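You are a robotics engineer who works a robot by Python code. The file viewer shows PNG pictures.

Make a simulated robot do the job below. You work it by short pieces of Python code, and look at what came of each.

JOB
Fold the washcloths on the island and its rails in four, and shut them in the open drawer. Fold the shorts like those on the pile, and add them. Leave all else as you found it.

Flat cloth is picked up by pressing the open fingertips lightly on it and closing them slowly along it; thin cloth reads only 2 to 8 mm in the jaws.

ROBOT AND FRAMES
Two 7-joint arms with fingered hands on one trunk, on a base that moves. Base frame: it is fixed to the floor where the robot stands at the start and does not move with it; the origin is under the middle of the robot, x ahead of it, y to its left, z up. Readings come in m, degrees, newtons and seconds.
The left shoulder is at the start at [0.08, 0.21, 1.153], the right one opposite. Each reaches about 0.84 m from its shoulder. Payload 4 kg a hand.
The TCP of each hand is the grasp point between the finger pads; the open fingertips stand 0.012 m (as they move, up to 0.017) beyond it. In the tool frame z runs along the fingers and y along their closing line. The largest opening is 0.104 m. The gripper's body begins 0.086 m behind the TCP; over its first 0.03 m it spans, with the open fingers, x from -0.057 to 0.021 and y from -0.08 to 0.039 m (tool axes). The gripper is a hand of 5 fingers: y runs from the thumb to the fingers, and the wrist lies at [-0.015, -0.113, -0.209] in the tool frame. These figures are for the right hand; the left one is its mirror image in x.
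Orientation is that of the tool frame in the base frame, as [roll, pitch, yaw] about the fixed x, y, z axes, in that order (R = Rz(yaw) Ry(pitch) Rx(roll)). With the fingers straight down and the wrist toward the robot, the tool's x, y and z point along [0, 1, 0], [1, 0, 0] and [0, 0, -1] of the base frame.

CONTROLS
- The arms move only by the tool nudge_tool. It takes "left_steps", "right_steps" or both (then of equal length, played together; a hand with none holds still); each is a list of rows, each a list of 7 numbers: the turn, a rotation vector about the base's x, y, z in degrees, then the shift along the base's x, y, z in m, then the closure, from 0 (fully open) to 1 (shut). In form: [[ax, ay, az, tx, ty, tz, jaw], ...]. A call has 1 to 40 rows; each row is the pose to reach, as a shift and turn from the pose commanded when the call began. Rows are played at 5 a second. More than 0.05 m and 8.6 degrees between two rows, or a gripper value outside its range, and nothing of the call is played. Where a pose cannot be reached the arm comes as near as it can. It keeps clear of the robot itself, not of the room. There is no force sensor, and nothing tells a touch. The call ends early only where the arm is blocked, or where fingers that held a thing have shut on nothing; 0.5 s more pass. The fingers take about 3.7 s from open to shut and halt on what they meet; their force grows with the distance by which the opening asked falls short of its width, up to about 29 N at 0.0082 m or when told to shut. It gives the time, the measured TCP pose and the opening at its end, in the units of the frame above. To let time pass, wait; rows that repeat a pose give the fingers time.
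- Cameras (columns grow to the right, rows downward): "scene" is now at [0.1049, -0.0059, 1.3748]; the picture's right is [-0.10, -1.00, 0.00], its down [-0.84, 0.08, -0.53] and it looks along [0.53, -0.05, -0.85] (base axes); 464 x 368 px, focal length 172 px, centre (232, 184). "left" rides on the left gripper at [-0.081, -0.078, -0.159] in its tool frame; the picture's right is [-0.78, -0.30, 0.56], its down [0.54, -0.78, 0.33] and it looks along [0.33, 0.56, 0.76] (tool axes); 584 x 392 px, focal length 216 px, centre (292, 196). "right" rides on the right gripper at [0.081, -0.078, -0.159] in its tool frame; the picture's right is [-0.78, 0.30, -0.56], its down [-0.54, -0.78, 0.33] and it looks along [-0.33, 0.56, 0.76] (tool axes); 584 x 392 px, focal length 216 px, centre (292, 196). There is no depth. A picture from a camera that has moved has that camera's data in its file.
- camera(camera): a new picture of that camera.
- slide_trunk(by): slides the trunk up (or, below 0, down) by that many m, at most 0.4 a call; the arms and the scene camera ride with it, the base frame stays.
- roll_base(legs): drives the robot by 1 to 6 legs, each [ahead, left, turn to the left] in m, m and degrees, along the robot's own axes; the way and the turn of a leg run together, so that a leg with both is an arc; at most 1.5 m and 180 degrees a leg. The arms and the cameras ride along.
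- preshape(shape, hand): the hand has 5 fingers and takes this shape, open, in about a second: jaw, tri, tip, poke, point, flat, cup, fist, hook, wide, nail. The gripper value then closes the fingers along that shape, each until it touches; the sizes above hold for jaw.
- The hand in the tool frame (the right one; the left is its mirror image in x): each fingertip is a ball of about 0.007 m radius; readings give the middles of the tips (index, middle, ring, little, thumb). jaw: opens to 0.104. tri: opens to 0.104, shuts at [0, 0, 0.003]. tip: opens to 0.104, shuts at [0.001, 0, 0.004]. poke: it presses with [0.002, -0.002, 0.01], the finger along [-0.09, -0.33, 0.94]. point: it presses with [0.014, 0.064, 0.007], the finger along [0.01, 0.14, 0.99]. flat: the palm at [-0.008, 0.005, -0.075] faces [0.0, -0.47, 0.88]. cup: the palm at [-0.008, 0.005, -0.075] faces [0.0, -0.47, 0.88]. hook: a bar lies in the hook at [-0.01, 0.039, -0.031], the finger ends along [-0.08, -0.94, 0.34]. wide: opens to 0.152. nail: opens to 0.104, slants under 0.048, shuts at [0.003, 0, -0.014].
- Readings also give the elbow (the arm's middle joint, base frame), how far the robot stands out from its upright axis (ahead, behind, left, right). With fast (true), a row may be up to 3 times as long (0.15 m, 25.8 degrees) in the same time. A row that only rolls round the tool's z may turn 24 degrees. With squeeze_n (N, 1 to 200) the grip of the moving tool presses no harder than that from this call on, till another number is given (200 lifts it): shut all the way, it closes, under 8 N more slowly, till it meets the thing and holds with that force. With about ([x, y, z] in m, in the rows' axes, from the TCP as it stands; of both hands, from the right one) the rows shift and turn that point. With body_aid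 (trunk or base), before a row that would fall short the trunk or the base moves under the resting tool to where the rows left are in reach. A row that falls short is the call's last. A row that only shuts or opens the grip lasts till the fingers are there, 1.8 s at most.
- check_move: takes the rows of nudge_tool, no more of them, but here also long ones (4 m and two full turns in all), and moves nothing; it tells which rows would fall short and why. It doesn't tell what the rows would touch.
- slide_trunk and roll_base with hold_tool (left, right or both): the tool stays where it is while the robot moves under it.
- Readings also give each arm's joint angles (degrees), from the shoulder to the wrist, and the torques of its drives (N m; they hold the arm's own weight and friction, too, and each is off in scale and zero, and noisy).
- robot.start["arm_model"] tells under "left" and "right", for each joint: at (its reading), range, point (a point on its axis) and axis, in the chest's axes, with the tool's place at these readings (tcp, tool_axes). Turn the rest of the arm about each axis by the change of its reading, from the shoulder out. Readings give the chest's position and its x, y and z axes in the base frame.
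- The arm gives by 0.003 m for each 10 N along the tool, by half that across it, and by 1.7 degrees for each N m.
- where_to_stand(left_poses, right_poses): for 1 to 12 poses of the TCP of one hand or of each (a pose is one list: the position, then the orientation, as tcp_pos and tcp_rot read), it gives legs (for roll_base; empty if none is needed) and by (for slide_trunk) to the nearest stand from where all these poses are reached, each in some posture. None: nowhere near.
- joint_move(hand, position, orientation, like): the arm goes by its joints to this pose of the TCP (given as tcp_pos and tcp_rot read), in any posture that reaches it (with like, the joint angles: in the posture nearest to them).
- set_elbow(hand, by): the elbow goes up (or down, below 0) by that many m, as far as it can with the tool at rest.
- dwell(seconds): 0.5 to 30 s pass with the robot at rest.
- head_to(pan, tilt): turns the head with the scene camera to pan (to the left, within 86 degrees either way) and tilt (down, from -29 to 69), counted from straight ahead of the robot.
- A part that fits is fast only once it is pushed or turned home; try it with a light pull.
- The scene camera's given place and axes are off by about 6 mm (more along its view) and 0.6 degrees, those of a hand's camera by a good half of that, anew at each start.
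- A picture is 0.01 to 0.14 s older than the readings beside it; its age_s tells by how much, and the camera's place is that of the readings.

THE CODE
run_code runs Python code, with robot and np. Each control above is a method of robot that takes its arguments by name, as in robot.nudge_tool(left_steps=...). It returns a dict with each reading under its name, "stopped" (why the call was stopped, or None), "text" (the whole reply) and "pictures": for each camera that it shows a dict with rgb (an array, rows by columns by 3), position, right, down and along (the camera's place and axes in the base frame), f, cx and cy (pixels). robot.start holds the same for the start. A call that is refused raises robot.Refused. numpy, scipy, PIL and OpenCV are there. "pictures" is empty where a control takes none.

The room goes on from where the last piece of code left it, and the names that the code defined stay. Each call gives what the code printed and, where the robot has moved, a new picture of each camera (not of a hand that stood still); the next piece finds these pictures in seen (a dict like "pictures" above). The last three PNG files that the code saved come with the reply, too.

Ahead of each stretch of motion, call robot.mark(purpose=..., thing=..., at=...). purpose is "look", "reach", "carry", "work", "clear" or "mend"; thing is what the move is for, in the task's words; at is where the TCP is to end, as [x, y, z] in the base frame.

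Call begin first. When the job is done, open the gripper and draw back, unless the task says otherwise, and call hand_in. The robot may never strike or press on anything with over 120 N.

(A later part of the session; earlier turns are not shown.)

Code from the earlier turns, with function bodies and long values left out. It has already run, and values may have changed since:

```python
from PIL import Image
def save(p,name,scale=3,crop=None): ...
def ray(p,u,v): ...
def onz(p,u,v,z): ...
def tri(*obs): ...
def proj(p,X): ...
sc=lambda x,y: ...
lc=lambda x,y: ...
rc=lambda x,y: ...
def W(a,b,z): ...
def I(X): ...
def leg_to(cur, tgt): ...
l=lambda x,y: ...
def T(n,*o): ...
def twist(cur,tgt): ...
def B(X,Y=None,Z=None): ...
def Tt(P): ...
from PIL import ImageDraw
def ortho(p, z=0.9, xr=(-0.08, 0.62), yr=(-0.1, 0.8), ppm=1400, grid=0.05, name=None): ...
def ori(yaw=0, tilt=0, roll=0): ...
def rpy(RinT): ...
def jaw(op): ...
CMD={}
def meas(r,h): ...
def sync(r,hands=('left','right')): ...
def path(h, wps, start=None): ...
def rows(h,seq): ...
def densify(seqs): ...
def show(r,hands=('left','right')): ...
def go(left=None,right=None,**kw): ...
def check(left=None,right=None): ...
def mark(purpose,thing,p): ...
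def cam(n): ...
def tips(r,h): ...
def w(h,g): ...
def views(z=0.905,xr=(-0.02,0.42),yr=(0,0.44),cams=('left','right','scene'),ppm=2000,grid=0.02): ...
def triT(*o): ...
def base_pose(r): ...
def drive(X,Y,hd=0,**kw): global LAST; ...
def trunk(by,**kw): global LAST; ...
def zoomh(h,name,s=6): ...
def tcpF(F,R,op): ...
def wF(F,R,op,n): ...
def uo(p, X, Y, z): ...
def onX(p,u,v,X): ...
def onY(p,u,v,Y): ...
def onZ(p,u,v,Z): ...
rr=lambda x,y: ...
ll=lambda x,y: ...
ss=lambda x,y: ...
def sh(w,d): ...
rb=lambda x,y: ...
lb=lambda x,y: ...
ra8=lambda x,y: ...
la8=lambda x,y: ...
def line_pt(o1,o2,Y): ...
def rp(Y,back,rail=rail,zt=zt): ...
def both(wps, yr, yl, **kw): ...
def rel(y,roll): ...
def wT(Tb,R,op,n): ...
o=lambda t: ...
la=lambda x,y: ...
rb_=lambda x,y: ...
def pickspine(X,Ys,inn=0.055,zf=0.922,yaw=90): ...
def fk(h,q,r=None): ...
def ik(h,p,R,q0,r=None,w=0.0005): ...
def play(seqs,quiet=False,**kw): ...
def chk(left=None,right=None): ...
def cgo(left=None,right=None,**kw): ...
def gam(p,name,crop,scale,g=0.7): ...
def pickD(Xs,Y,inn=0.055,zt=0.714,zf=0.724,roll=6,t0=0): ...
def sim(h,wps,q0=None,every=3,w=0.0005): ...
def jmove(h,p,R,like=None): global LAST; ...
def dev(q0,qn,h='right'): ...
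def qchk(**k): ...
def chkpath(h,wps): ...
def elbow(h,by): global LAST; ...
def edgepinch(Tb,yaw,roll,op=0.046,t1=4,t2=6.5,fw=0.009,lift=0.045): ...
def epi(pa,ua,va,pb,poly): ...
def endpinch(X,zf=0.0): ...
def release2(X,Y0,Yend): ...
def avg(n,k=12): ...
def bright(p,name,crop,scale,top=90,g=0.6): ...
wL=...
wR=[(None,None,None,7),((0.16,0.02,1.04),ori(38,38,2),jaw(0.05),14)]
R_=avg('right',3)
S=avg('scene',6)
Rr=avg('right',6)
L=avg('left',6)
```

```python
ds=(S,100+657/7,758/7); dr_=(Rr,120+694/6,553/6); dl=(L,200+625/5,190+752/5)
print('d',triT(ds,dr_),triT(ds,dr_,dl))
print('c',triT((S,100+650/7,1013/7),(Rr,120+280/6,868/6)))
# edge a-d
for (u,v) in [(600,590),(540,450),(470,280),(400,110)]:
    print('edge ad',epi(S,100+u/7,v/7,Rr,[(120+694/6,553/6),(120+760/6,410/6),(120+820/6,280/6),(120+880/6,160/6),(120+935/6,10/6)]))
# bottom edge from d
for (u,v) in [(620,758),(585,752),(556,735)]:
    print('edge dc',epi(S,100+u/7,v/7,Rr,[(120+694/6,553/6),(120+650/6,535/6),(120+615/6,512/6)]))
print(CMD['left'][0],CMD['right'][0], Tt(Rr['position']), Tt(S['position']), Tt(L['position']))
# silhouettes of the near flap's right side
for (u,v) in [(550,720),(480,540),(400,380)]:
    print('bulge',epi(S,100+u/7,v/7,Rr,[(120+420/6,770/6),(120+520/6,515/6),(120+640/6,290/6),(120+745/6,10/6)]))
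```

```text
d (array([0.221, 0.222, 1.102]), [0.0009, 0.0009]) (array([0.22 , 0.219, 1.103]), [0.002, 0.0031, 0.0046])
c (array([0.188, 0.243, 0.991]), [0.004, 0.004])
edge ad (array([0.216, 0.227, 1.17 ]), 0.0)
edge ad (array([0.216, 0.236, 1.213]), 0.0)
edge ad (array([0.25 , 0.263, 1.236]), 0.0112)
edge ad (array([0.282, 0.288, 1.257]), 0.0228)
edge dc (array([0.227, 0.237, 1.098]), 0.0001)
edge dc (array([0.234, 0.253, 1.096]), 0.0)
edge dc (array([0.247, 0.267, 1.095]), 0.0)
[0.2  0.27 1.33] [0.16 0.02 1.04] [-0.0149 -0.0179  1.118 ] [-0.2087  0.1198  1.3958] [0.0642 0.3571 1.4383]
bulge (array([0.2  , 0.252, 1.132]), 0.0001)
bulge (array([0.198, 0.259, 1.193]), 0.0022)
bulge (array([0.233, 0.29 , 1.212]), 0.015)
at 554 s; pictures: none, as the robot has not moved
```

```python
Rd=ori(-12,0,75)
yd=Rd.apply([0,1,0]); zd=Rd.apply([0,0,1])
Pd=np.array([0.2275,0.2385,1.120])
P1=Pd+0.011*yd-0.003*zd
wps=[((0.185,0.09,1.09),ori(15,20,38),jaw(0.045),7),(P1-0.055*zd,Rd,jaw(0.04),8)]
sim('right',wps+[(P1,Rd,jaw(0.04),4)]); print(chkpath('right',wps+[(P1,Rd,jaw(0.04),4)]))
print(P1, P1+Rd.apply([0.081,-0.078,-0.159]))
```

```text
[0.17 0.04 1.06] [ 65.  67. -80. 120.  62. -39.  29.] 0.0 elb [-0.14 -0.35  1.06] wr [ 0.03 -0.12  1.16]
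[0.18 0.08 1.08] [ 54.  71. -73. 114.  67. -45.  45.] 0.0 elb [-0.09 -0.33  1.07] wr [ 0.06 -0.09  1.19]
[0.19 0.11 1.1 ] [ 46.  69. -69. 111.  62. -47.  63.] 0.0 elb [-0.06 -0.31  1.06] wr [ 0.07 -0.07  1.19]
[0.21 0.15 1.13] [ 37.  63. -65. 109.  49. -48.  83.] 0.0 elb [-0.04 -0.27  1.03] wr [ 0.07 -0.04  1.19]
[0.23 0.18 1.14] [ 26.  56. -60. 107.  33. -51. 103.] 0.0 elb [-0.03 -0.22  1.  ] wr [0.07 0.   1.17]
[0.24 0.23 1.12] [ 17.  56. -59. 102.  25. -49. 108.] 0.0 elb [-0.01 -0.18  1.  ] wr [0.08 0.05 1.16]
[0.24 0.23 1.12] [ 16.  56. -59. 101.  24. -49. 109.] 0.0 elb [-0.01 -0.18  1.  ] wr [0.08 0.06 1.16]
(True, 'every row is in reach\nright fingertips at the last pose, as now bent (base frame): [[0.976, 0.146, 1.126], [0.971, 0.146, 1.11], [0.963, 0.1')
[0.2377 0.2334 1.1208] [0.1338 0.1199 1.2402]
at 554 s; pictures: scene
```

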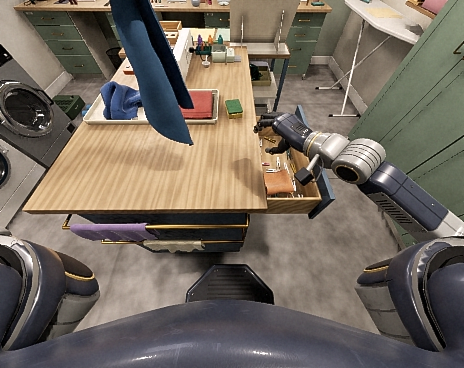

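```python
mark('mend','blue washcloth, second corner',Pd)
r=go(right=wps); show(r,('right',))
Rr2=avg('right',5); S2=avg('scene',5)
gam(Rr2,'r.png',(150,60,400,320),4,0.6); gam(S2,'s.png',(130,30,300,170),6,0.6)
print(tips(r,'right').round(3))
```

```text
right T [0.2272 0.1835 1.1355] err mm [0.6 2.1 0.5] rot err [-0.1  0.1 -0.2] open 0.0405 q [ 26.  56. -60. 108.  32. -51. 104.] elbow [-0.03 -0.22  1.  ]
right T [0.2272 0.1835 1.1355] err mm [0.6 2.1 0.5] rot err [-0.1  0.1 -0.2] open 0.0405 q [ 26.  56. -60. 108.  32. -51. 104.] elbow [-0.03 -0.22  1.  ]
[[0.255 0.183 1.14 ]
 [0.253 0.179 1.124]
 [0.253 0.171 1.108]
 [0.252 0.155 1.098]
 [0.2   0.192 1.134]]
at 557 s; pictures: scene, right, r.png, s.png
```

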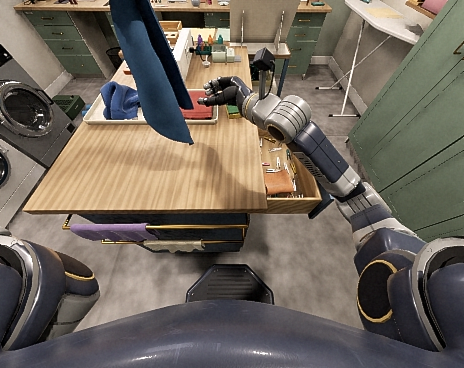

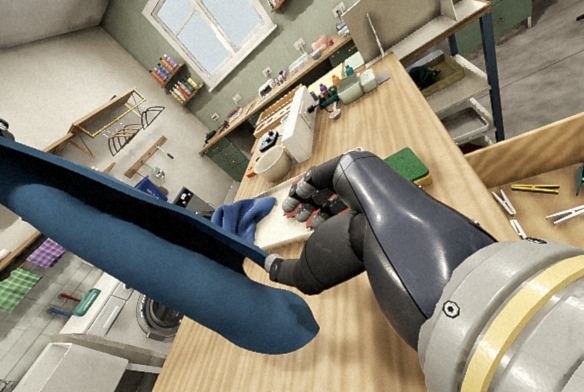

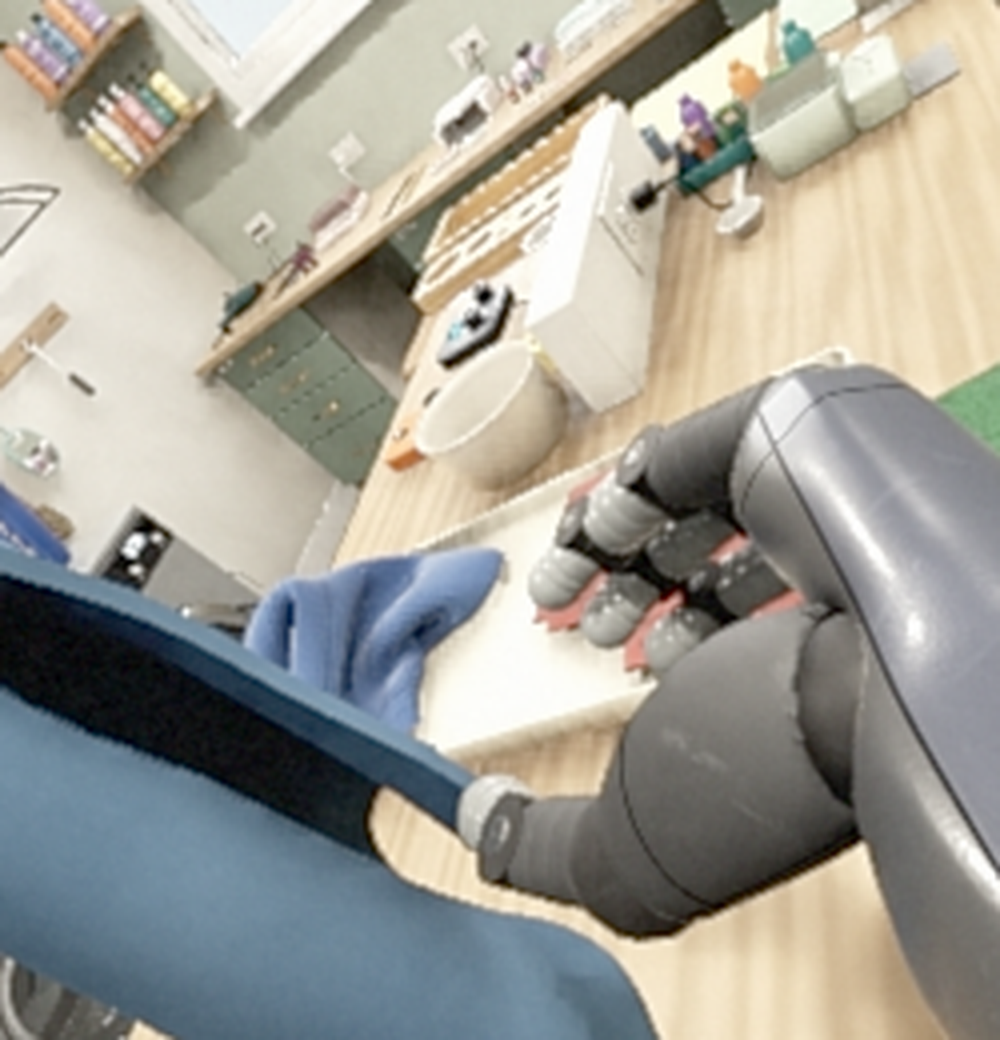

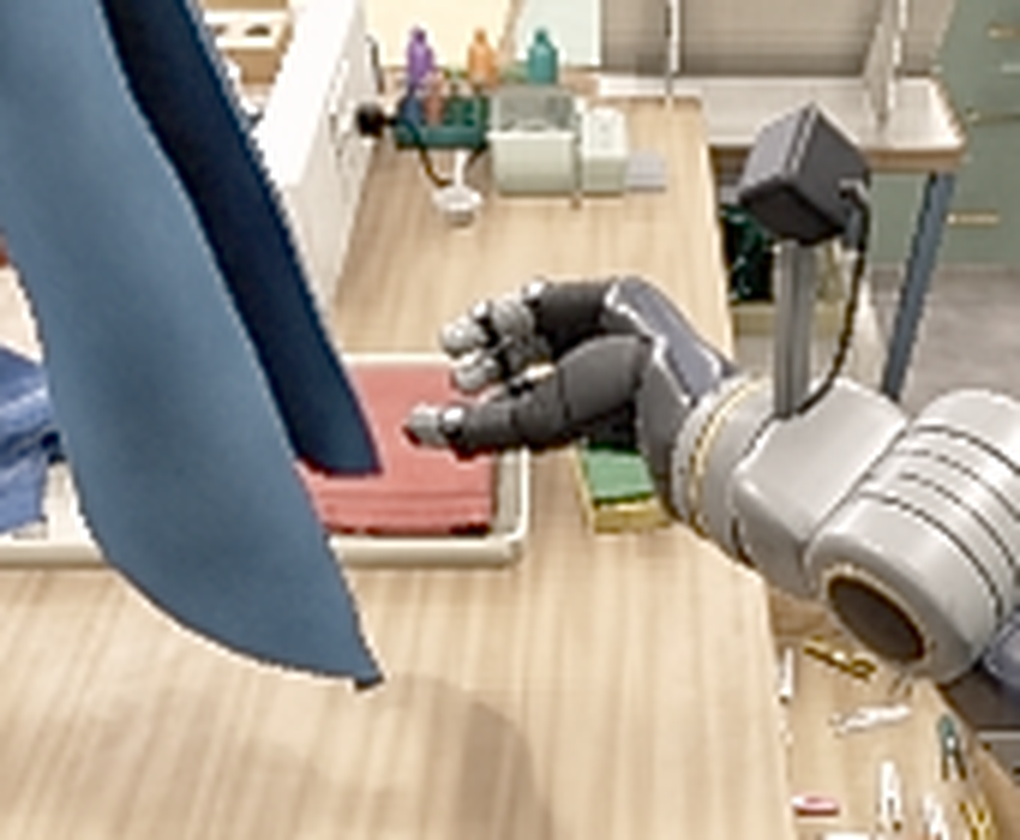

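```python
def overlay(p,pts,name,crop,scale,g=0.6,lines=()):
    im=255*(np.asarray(p['rgb']).astype(float)/255)**g
    im=Image.fromarray(im.astype('uint8')).crop(crop); im=im.resize((int(im.width*scale),int(im.height*scale)),Image.LANCZOS)
    dr=ImageDraw.Draw(im)
    f=lambda P:(proj(p,B(P))-np.array(crop[:2]))*scale
    for i,P in enumerate(pts):
        u,v=f(P); dr.ellipse([u-4,v-4,u+4,v+4],outline=(255,0,0)); dr.text((u+6,v-6),str(i),fill=(255,255,0))
    for ln in lines:
        dr.line([tuple(f(P)) for P in ln],fill=(0,255,0),width=1)
    im.save(name)
th=P1+Rd.apply([0,-0.027,0.002])
overlay(Rr2,[(0.221,0.222,1.102),(0.216,0.227,1.17),(0.216,0.236,1.213),(0.227,0.237,1.098),(0.234,0.253,1.096),(0.247,0.267,1.095),th,tips(r,'right')[4]],'r.png',(150,160,330,320),6)
```

```text
at 557 s; pictures: r.png
```

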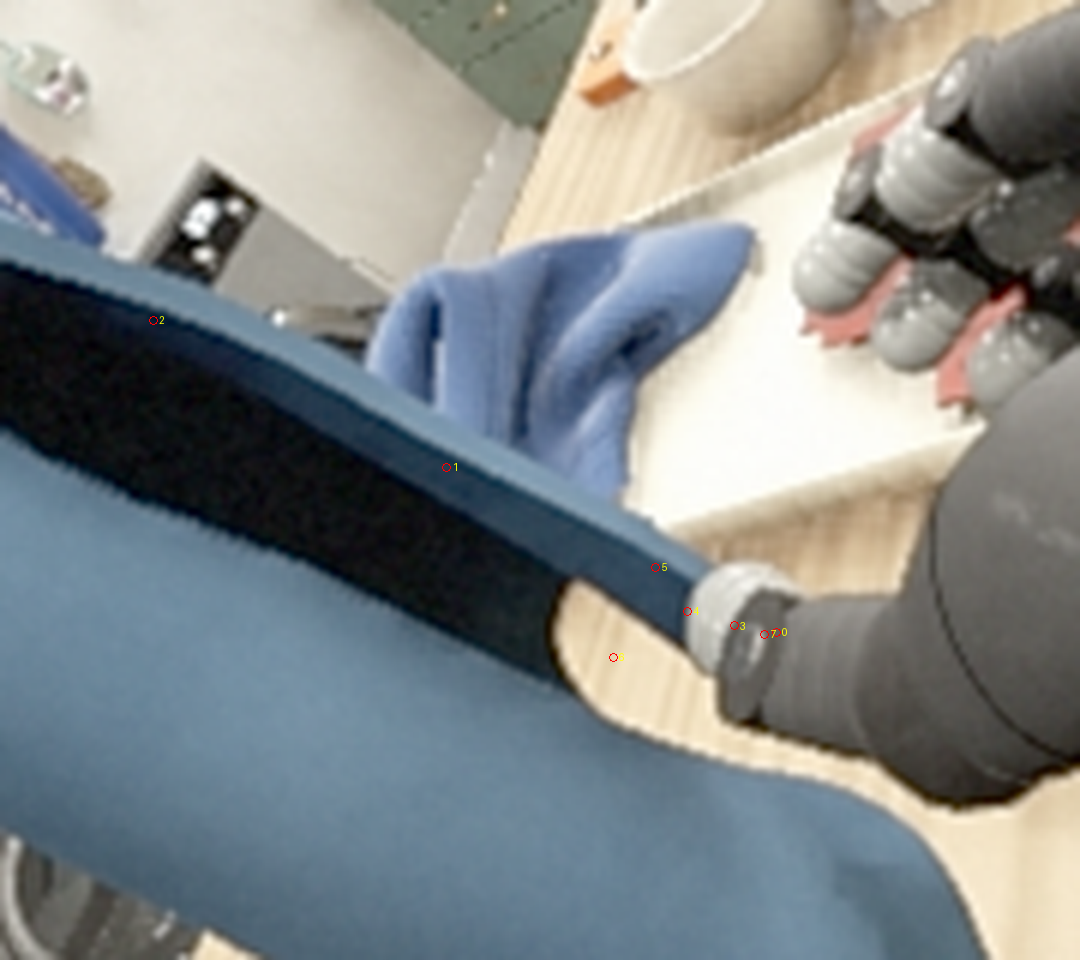

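```python
P2=Pd-0.003*zd
r=go(right=[(P1,Rd,jaw(0.04),4),(P2+0.001*yd,Rd,jaw(0.012),6),(P2,Rd,1,3),(None,None,1,2)],squeeze_n=12); show(r)
gam(cam('right'),'r.png',(150,100,400,340),4,0.6); gam(cam('scene'),'s.png',(130,30,300,170),6,0.6)
```

```text
right T [0.2272 0.2378 1.1211] err mm [0.3 2.2 0.3] rot err [-0.1  0.1 -0.1] open 0.0055 q [ 16.  55. -60. 103.  22. -51. 110.] elbow [-0.01 -0.17  0.99]
left T [0.2004 0.2733 1.3293] err mm [ 0.4  3.3 -0.7] rot err [-0.3 -0.  -0.2] open 0.0092 q [ 62.  96. -46.  89. 115. -57.  24.] elbow [-0.1   0.6   1.19]
right T [0.2272 0.2378 1.1211] err mm [0.3 2.2 0.3] rot err [-0.1  0.1 -0.1] open 0.0055 q [ 16.  55. -60. 103.  22. -51. 110.] elbow [-0.01 -0.17  0.99]
at 563 s; pictures: scene, right, r.png, s.png
```

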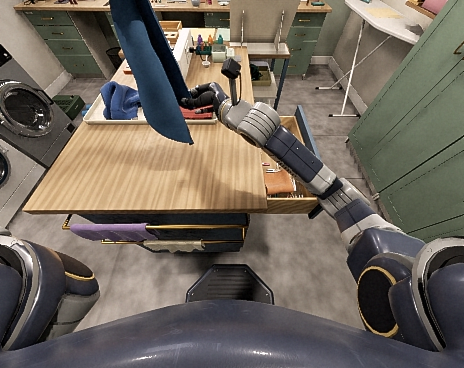

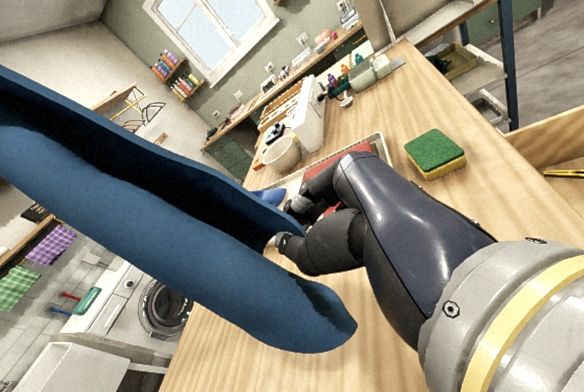

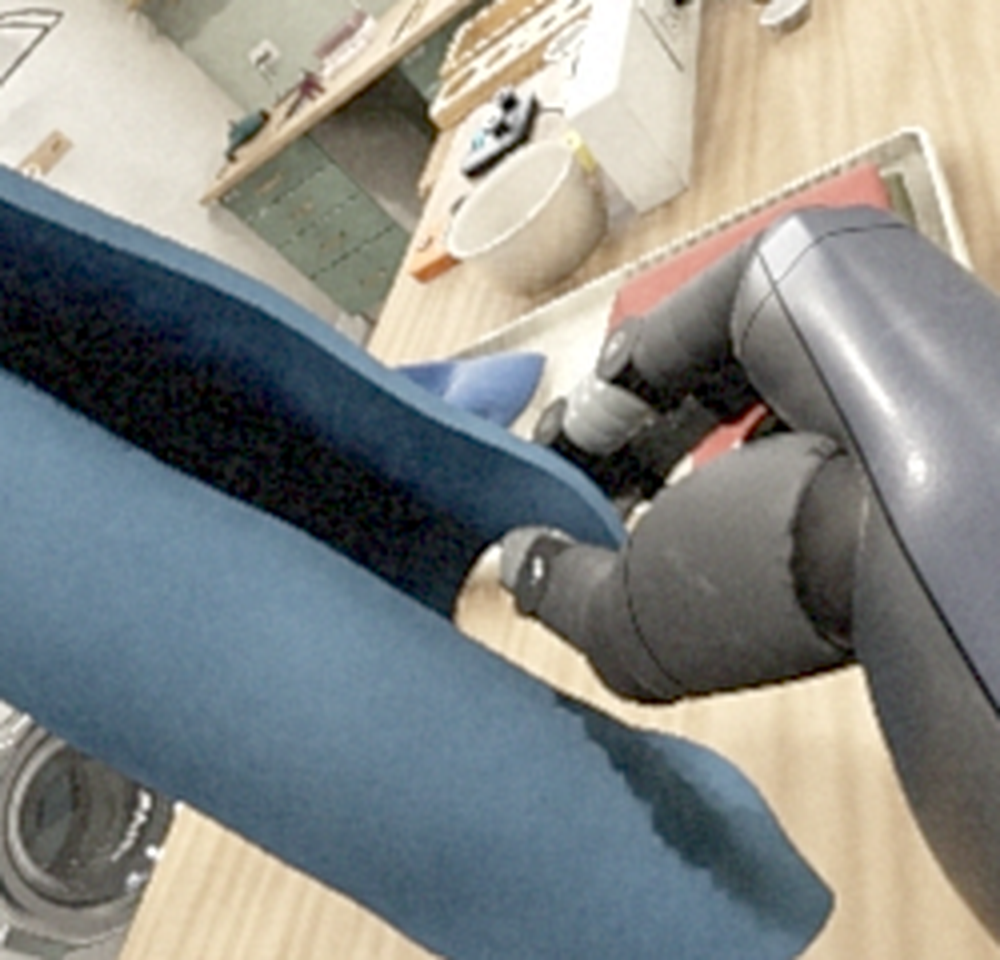

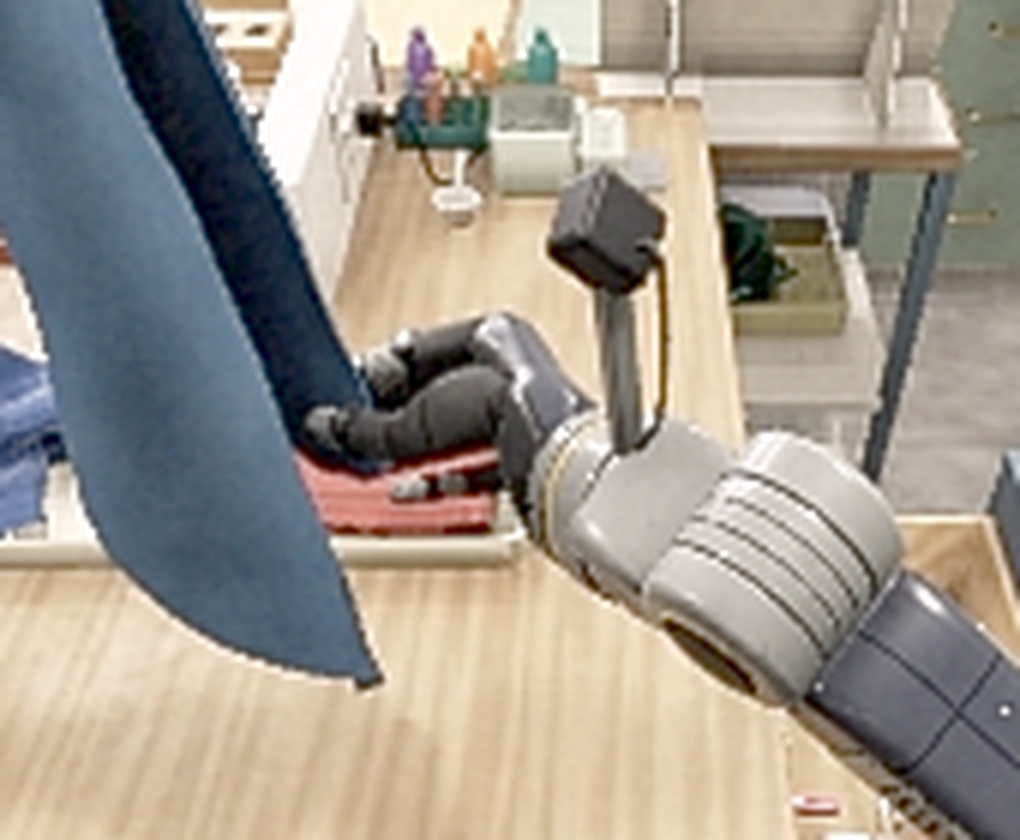

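```python
pl,pr=CMD['left'][0],CMD['right'][0]
m0=(pl+pr)/2; m1=np.array([0.16,0.106,1.20]); v0=pl-pr; a0=np.degrees(np.arctan2(v0[2],v0[1]))
wl=[];wr=[]
for s in (0.25,0.5,0.75,1.0):
    a=np.radians(a0*(1-s)); Ld=0.208
    dx=v0[0]*(1-s); h=np.sqrt(Ld**2-dx**2)
    v=np.array([dx,h*np.cos(a),h*np.sin(a)]); m=m0+(m1-m0)*s
    wl.append((m+v/2,ori(-15*(1-s),30-18*s,-42-10*s),1,4)); wr.append((m-v/2,ori(-12*(1-s),12*s,75-67*s),1,4))
sim('right',wr); sim('left',wl)
print(chk(wl,wr))
```

```text
[0.22 0.19 1.13] [ 25.  63. -60. 108.  37. -61.  99.] 0.0 elb [-0.   -0.22  1.03] wr [0.07 0.02 1.2 ]
[0.2  0.13 1.14] [ 32.  72. -58. 110.  50. -71.  89.] 0.0 elb [-0.01 -0.26  1.07] wr [ 0.06 -0.02  1.25]
[0.19 0.09 1.15] [ 36.  81. -55. 110.  60. -80.  80.] 0.0 elb [-0.01 -0.28  1.12] wr [ 0.05 -0.04  1.29]
[0.18 0.05 1.17] [ 39.  90. -52. 110.  66. -89.  72.] 0.0 elb [-0.01 -0.29  1.16] wr [ 0.03 -0.05  1.33]
[0.16 0.01 1.2 ] [ 41.  99. -49. 109.  71. -97.  65.] 0.0 elb [-0.02 -0.3   1.21] wr [ 0.01 -0.05  1.37]
[0.16 0.   1.2 ] [ 41. 102. -49. 108.  71. -98.  64.] 0.0 elb [-0.02 -0.3   1.22] wr [ 0.01 -0.04  1.38]
[0.19 0.27 1.32] [ 64.  97. -48.  92. 114. -56.  29.] 0.0 elb [-0.11  0.6   1.2 ] wr [0.07 0.46 1.39]
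[0.18 0.26 1.3 ] [ 66.  96. -50.  97. 113. -55.  35.] 0.0 elb [-0.12  0.61  1.19] wr [0.06 0.45 1.37]
[0.18 0.26 1.27] [ 68.  95. -53. 102. 110. -52.  42.] 0.0 elb [-0.13  0.61  1.19] wr [0.05 0.44 1.35]
[0.17 0.24 1.24] [ 70.  95. -58. 108. 106. -48.  51.] 0.0 elb [-0.14  0.62  1.19] wr [0.04 0.42 1.33]
[0.16 0.21 1.2 ] [ 70.  96. -64. 115.  97. -41.  64.] 0.0 elb [-0.14  0.62  1.2 ] wr [0.03 0.39 1.29]
[0.16 0.21 1.2 ] [ 70.  96. -65. 116.  95. -41.  67.] 0.0 elb [-0.14  0.62  1.2 ] wr [0.02 0.38 1.29]
True
at 565 s; pictures: scene
```

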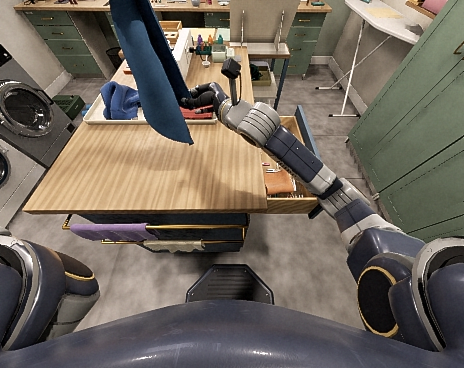

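```python
wl=[];wr=[]
for s in (0.25,0.5,0.75,1.0):
    a=np.radians(a0*(1-s)); Ld=0.208
    dx=v0[0]*(1-s); h=np.sqrt(Ld**2-dx**2)
    v=np.array([dx,h*np.cos(a),h*np.sin(a)]); m=m0+(m1-m0)*s
    wl.append((m+v/2,ori(-15*(1-s),30-10*s,-42-10*s),1,4)); wr.append((m-v/2,ori(-12*(1-s),20*s,75-67*s),1,4))
mark('mend','blue washcloth, spread it',wr[-1][0])
r=cgo(wl,wr); show(r)
robot.dwell(seconds=1)
gam(cam('scene'),'s.png',(100,0,340,220),5,0.6)
```

```text
left T [0.1594 0.2119 1.2002] err mm [-0.6  1.9  0.2] rot err [-0.1 -0.1 -0. ] open 0.0088 q [ 72.  92. -67. 120.  86. -35.  67.] elbow [-0.15  0.62  1.18]
right T [0.1593 0.0042 1.2004] err mm [-0.7  2.2  0.4] rot err [-0.1 -0.2  0. ] open 0.0055 q [ 44. 101. -51. 116.  65. -94.  68.] elbow [-0.04 -0.31  1.22]
left T [0.1594 0.2119 1.2002] err mm [-0.6  1.9  0.2] rot err [-0.1 -0.1 -0. ] open 0.0088 q [ 72.  92. -67. 120.  86. -35.  67.] elbow [-0.15  0.62  1.18]
right T [0.1593 0.0042 1.2004] err mm [-0.7  2.2  0.4] rot err [-0.1 -0.2  0. ] open 0.0055 q [ 44. 101. -51. 116.  65. -94.  68.] elbow [-0.04 -0.31  1.22]
at 571 s; pictures: scene, right, left, s.png
```

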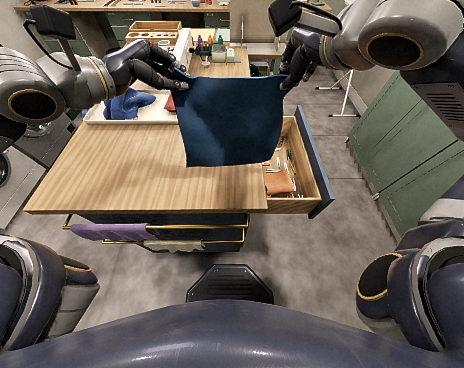

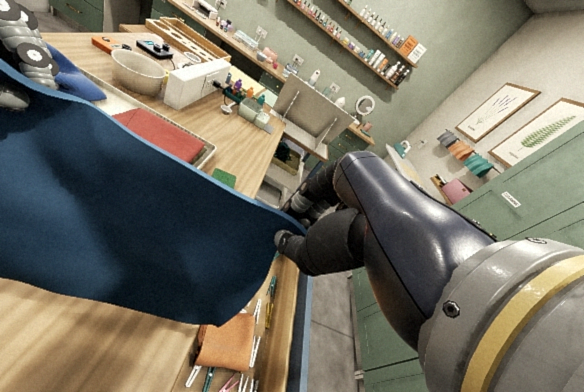

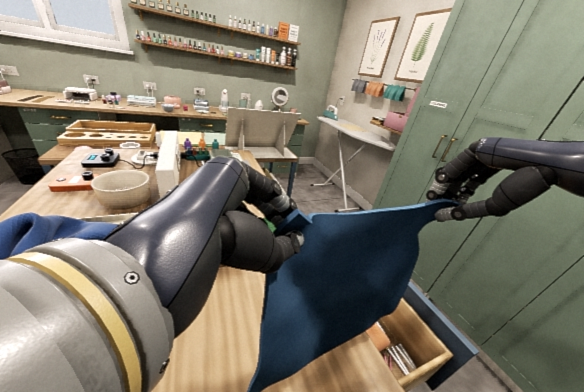

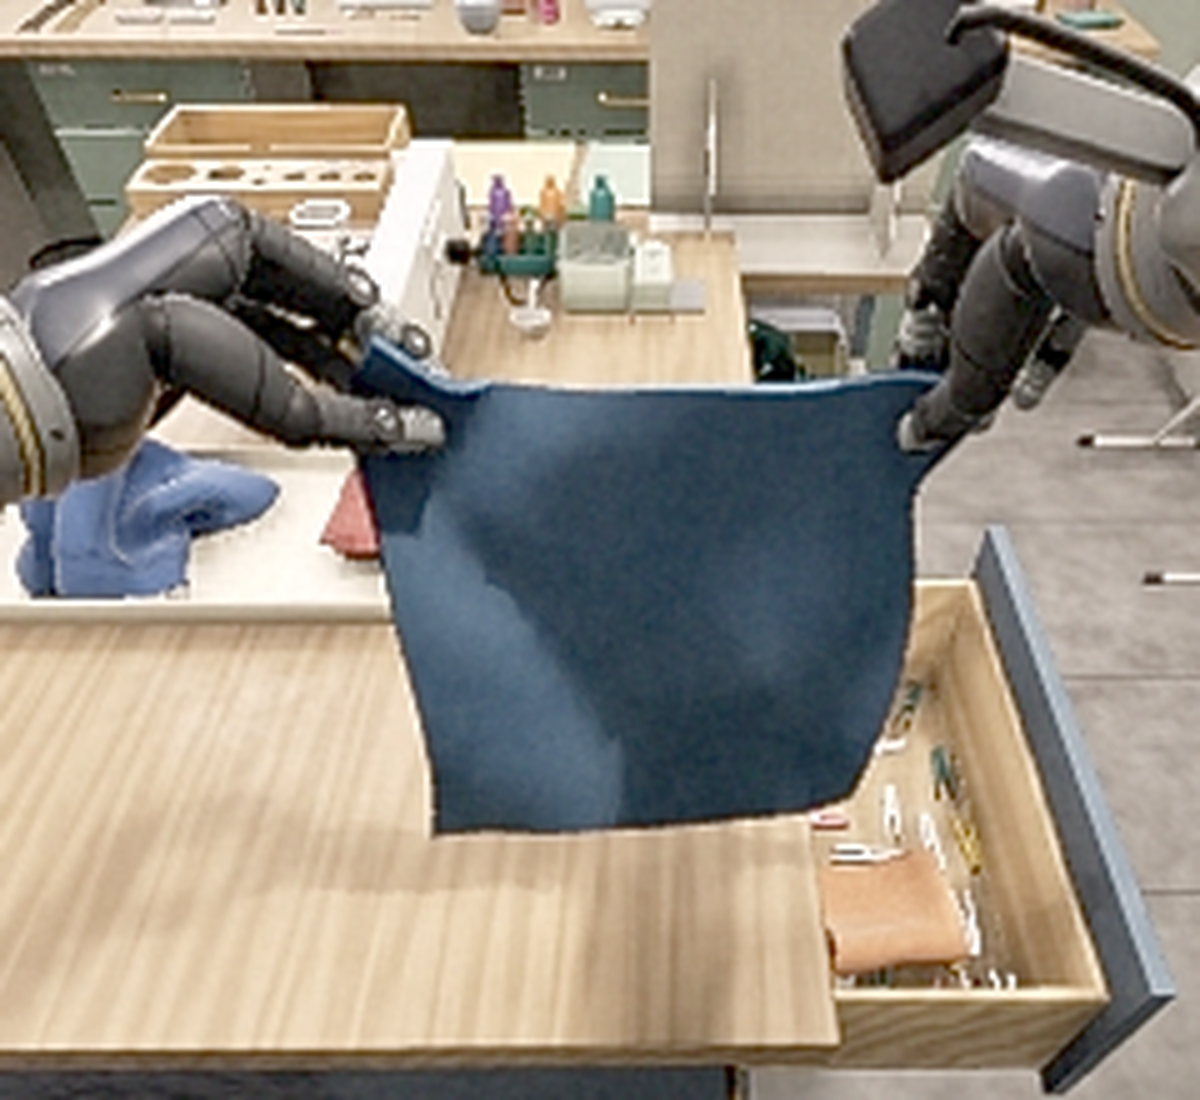

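```python
S=avg('scene',5); Rr=avg('right',5); L=avg('left',5)
gam(S,'s.png',(150,50,320,180),7,0.6); gam(Rr,'r.png',(0,50,330,350),3.5,0.6); gam(L,'l.png',(230,170,490,392),4.5,0.6)
```

```text
at 571 s; pictures: s.png, r.png, l.png
```

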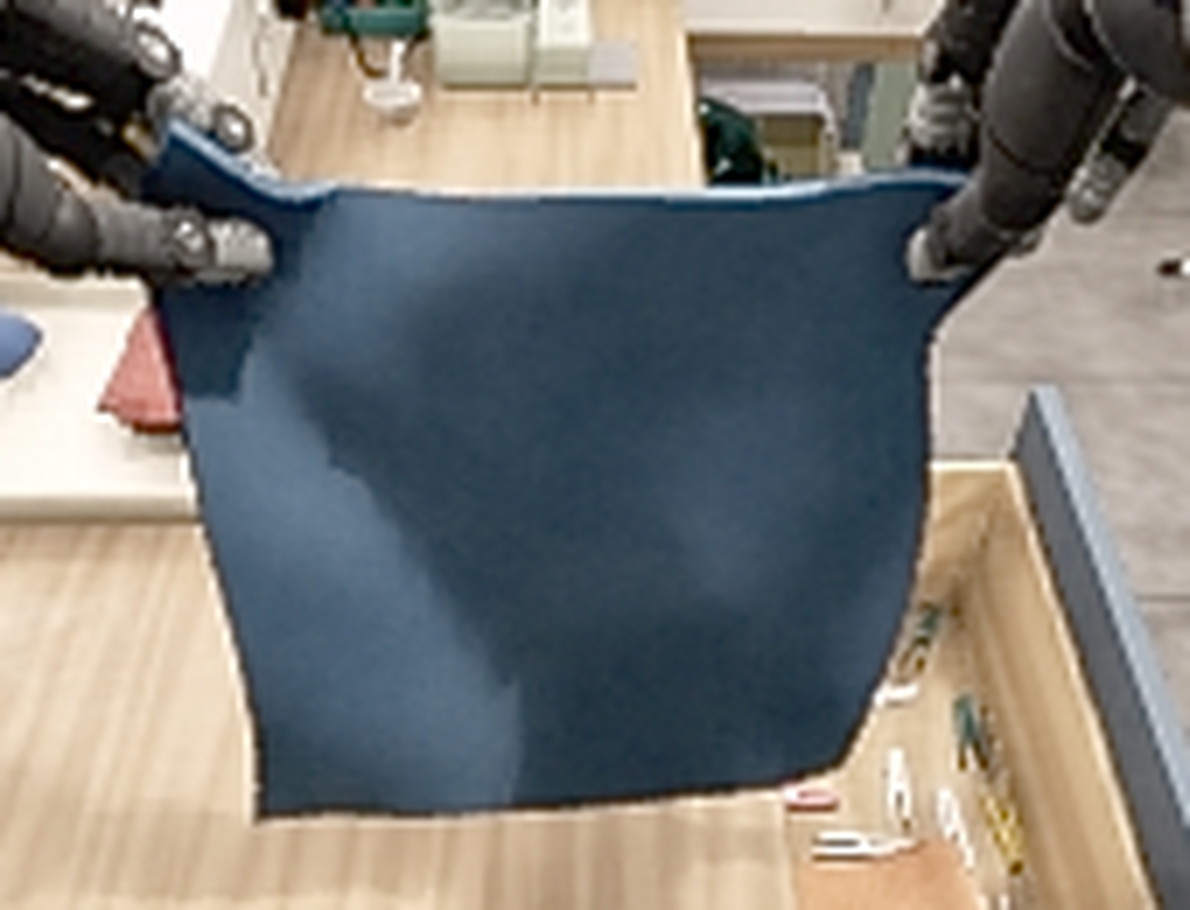

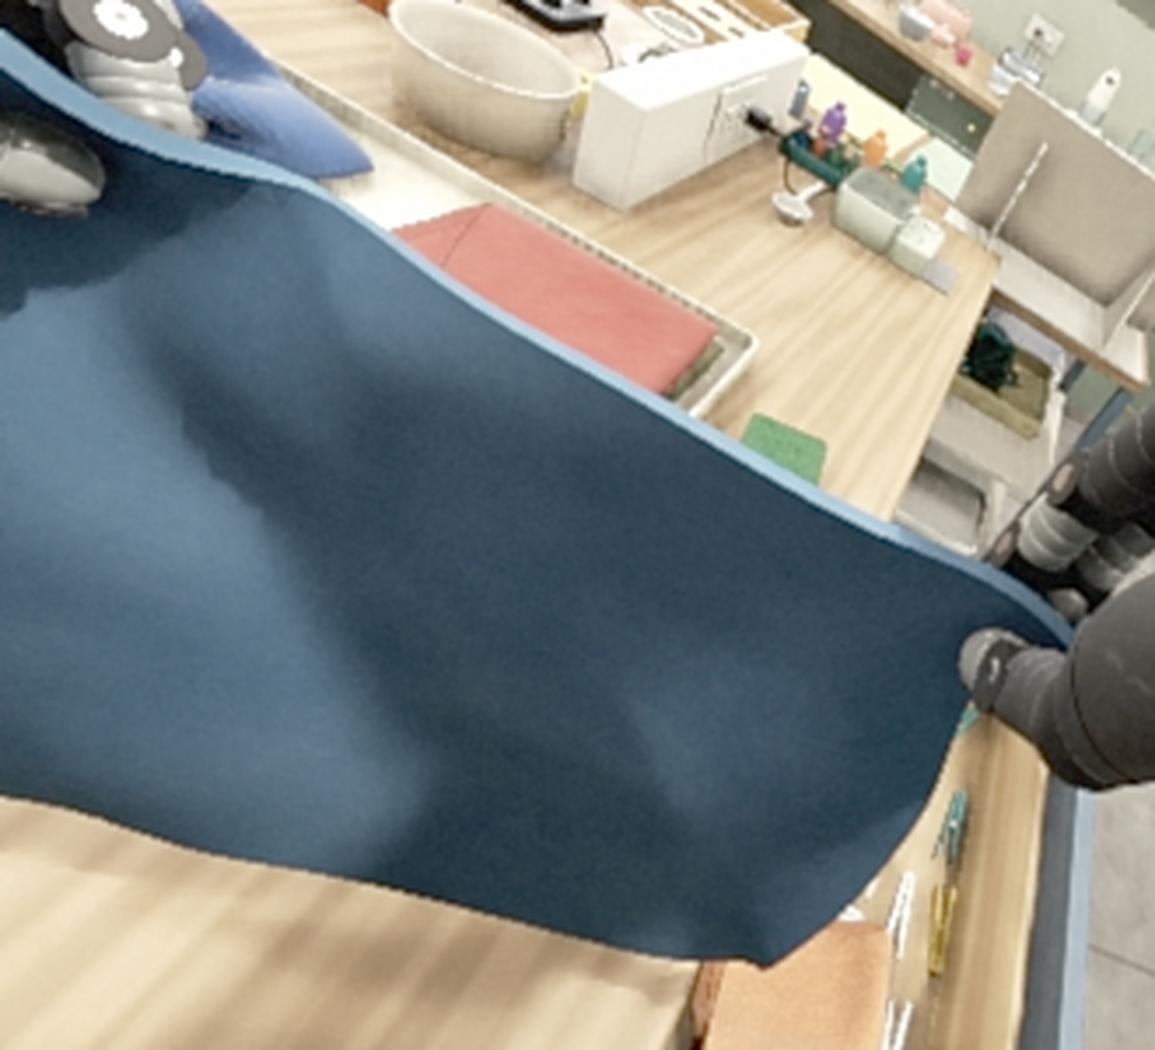

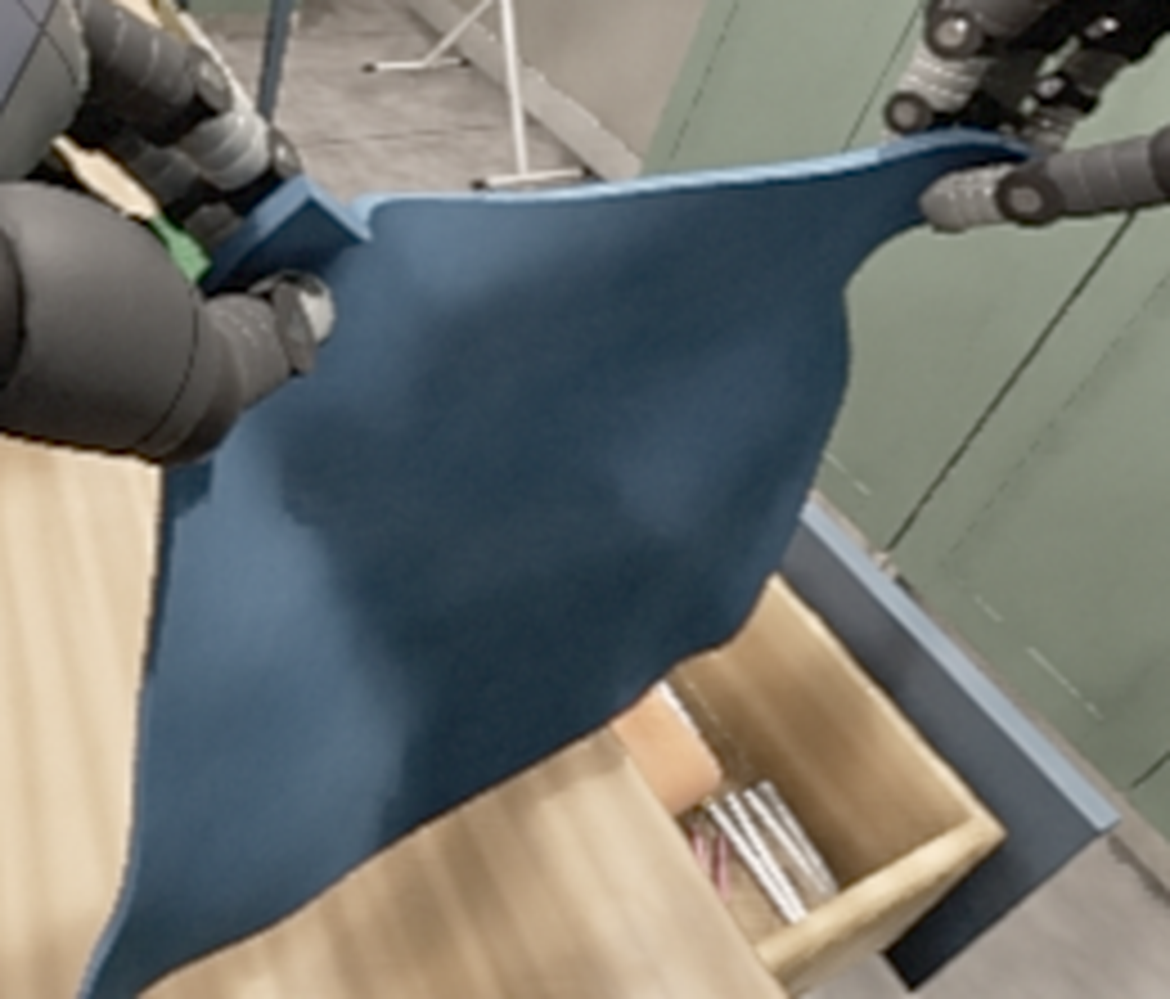

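```python
s_=lambda u,v:(S,150+u/7,50+v/7); r_=lambda u,v:(Rr,u/3.5,50+v/3.5); l_=lambda u,v:(L,230+u/4.5,170+v/4.5)
print('BR',triT(s_(840,765),r_(768,966),l_(733,640)))
print('a',triT(s_(172,125),l_(305,183)))
print('BL',epi(*s_(256,822),L,[(230+80/4.5,170+995/4.5),(230+60/4.5,170+1040/4.5)]), onX(*s_(256,822),0.16))
print('top mid',epi(*s_(600,197),Rr,[(330/3.5,50+200/3.5),(900/3.5,50+535/3.5)]), epi(*s_(900,177),Rr,[(900/3.5,50+535/3.5),(1070/3.5,50+630/3.5)]))
print('right edge',epi(*s_(935,330),L,[(230+920/4.5,170+225/4.5),(230+848/4.5,170+285/4.5),(230+848/4.5,170+380/4.5)]),epi(*s_(925,540),L,[(230+848/4.5,170+380/4.5),(230+770/4.5,170+580/4.5)]))
print('left edge',epi(*s_(215,560),L,[(230+163/4.5,170+470/4.5),(230+130/4.5,170+870/4.5)]))
```

```text
BR (array([ 0.151, -0.009,  0.981]), [0.0098, 0.0019, 0.008])
a (array([0.143, 0.223, 1.24 ]), [0.0002, 0.0002])
BL (array([0.127, 0.257, 0.964]), 0.0046) [0.16   0.2753 0.9163]
top mid (array([0.179, 0.108, 1.203]), 0.0008) (array([0.152, 0.024, 1.222]), 0.0003)
right edge (array([ 0.175, -0.004,  1.163]), 0.0001) (array([ 0.167, -0.019,  1.083]), 0.0003)
left edge (array([0.129, 0.243, 1.108]), 0.0001)
at 571 s; pictures: none, as the robot has not moved
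```

```python
print([ (j['range']) for j in robot.start['arm_model']['right']['joints']] if 'joints' in robot.start['arm_model']['right'] else robot.start['arm_model']['right'])
mark('work','blue washcloth, lay it over the island edge',(0.0,0.0,1.2))
r=drive(-0.47,0.119,0); show(r)
```

```text
{'at': [-54.34, 56.15, 73.25, 123.91, -36.38, -97.65, -47.57], 'range': [[-107.0, 107.0], [-66.0, 124.0], [-147.0, 147.0], [2.0, 147.0], [-164.0, 164.0], [-115.0, 115.0], [-172.0, 172.0]], 'point': [[0.0773, -0.2111, 0.0701], [0.0774, -0.2111, 0.0001], [0.1211, -0.1503, -0.0499], [0.2056, 0.0001, -0.1713], [0.2312, -0.0766, -0.1159], [0.3235, -0.226, -0.0119], [0.3658, -0.2259, -0.0676]], 'axis': [[0.0022, 0.0009, -1.0], [0.8124, -0.583, 0.0013], [0.4855, 0.6753, -0.5553], [-0.075, -0.6006, -0.796], [0.4521, -0.732, 0.5098], [-0.5876, -0.6743, -0.4472], [0.605, 0.0009, -0.7962]], 'slides': [False, False, False, False, False, False, False], 'tcp': [0.4378, -0.2107, -0.2206], 'tool_axes': [[-0.0001, 1.0, 0.001], [1.0, 0.0001, 0.004], [0.004, 0.001, -1.0]]}
base [-0.468  0.119 -0.5  ] None
left T [0.0029 0.2153 1.2005] err mm [0. 0. 0.] rot err [0. 0. 0.] open 0.0088 q [ 72.  92. -66. 120.  86. -35.  67.] elbow [-0.31  0.62  1.18]
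right T [0.0045 0.0072 1.2012] err mm [0. 0. 0.] rot err [0. 0. 0.] open 0.0055 q [ 40.  97. -48. 116.  61. -99.  65.] elbow [-0.17 -0.29  1.2 ]
at 574 s; pictures: scene, right, left
```

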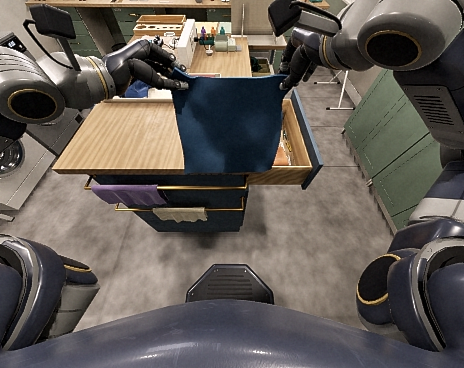

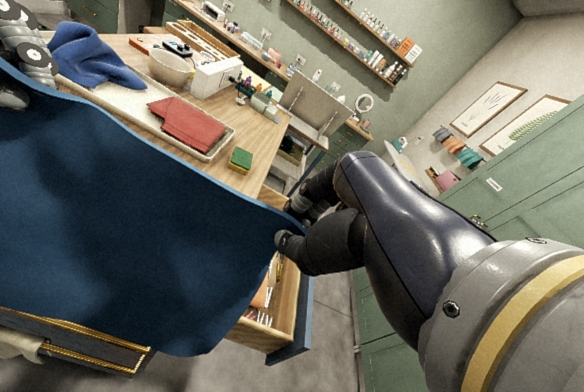

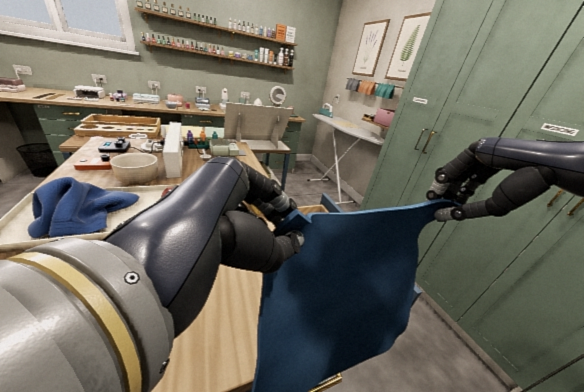

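```python
def both2(wps,yr,yl,rl=-8,rr=8,dzl=0,dxl=0,**kw):
    return cgo(left=[((X+dxl,yl+dY,Z+dzl),ori(0,t,rl),j,n) for X,dY,Z,t,j,n in wps],right=[((X,yr+dY,Z),ori(0,t,rr),j,n) for X,dY,Z,t,j,n in wps],**kw)
mark('work','blue washcloth, lay it over the island edge',(0.14,0.003,1.0))
r=both2([(-0.035,0,1.15,20,1,4),(-0.03,0,1.08,16,1,4),(0.045,0,1.04,12,1,5),(0.105,0,1.012,12,1,5),(0.14,0,1.0,12,1,4)],0.003,0.211,rl=-55); show(r)
views(0.903,(-0.1,0.25),(-0.08,0.34),ppm=2400)
```

```text
left T [0.1414 0.2107 0.9993] err mm [ 1.4 -0.3 -0.7] rot err [ 0.1  0.2 -0.1] open 0.0088 q [ 54.  69. -87.  87.  97. -23.  28.] elbow [-0.24  0.57  1.07]
right T [0.1413 0.0036 0.999 ] err mm [ 1.3  0.6 -1. ] rot err [-0.3  0.2  0.1] open 0.0055 q [ 38.  77. -77.  95.  42. -69.  58.] elbow [-0.17 -0.28  1.1 ]
left T [0.1414 0.2107 0.9993] err mm [ 1.4 -0.3 -0.7] rot err [ 0.1  0.2 -0.1] open 0.0088 q [ 54.  69. -87.  87.  97. -23.  28.] elbow [-0.24  0.57  1.07]
right T [0.1413 0.0036 0.999 ] err mm [ 1.3  0.6 -1. ] rot err [-0.3  0.2  0.1] open 0.0055 q [ 38.  77. -77.  95.  42. -69.  58.] elbow [-0.17 -0.28  1.1 ]
at 581 s; pictures: scene, right, left, a.png, b.png, c.png
```

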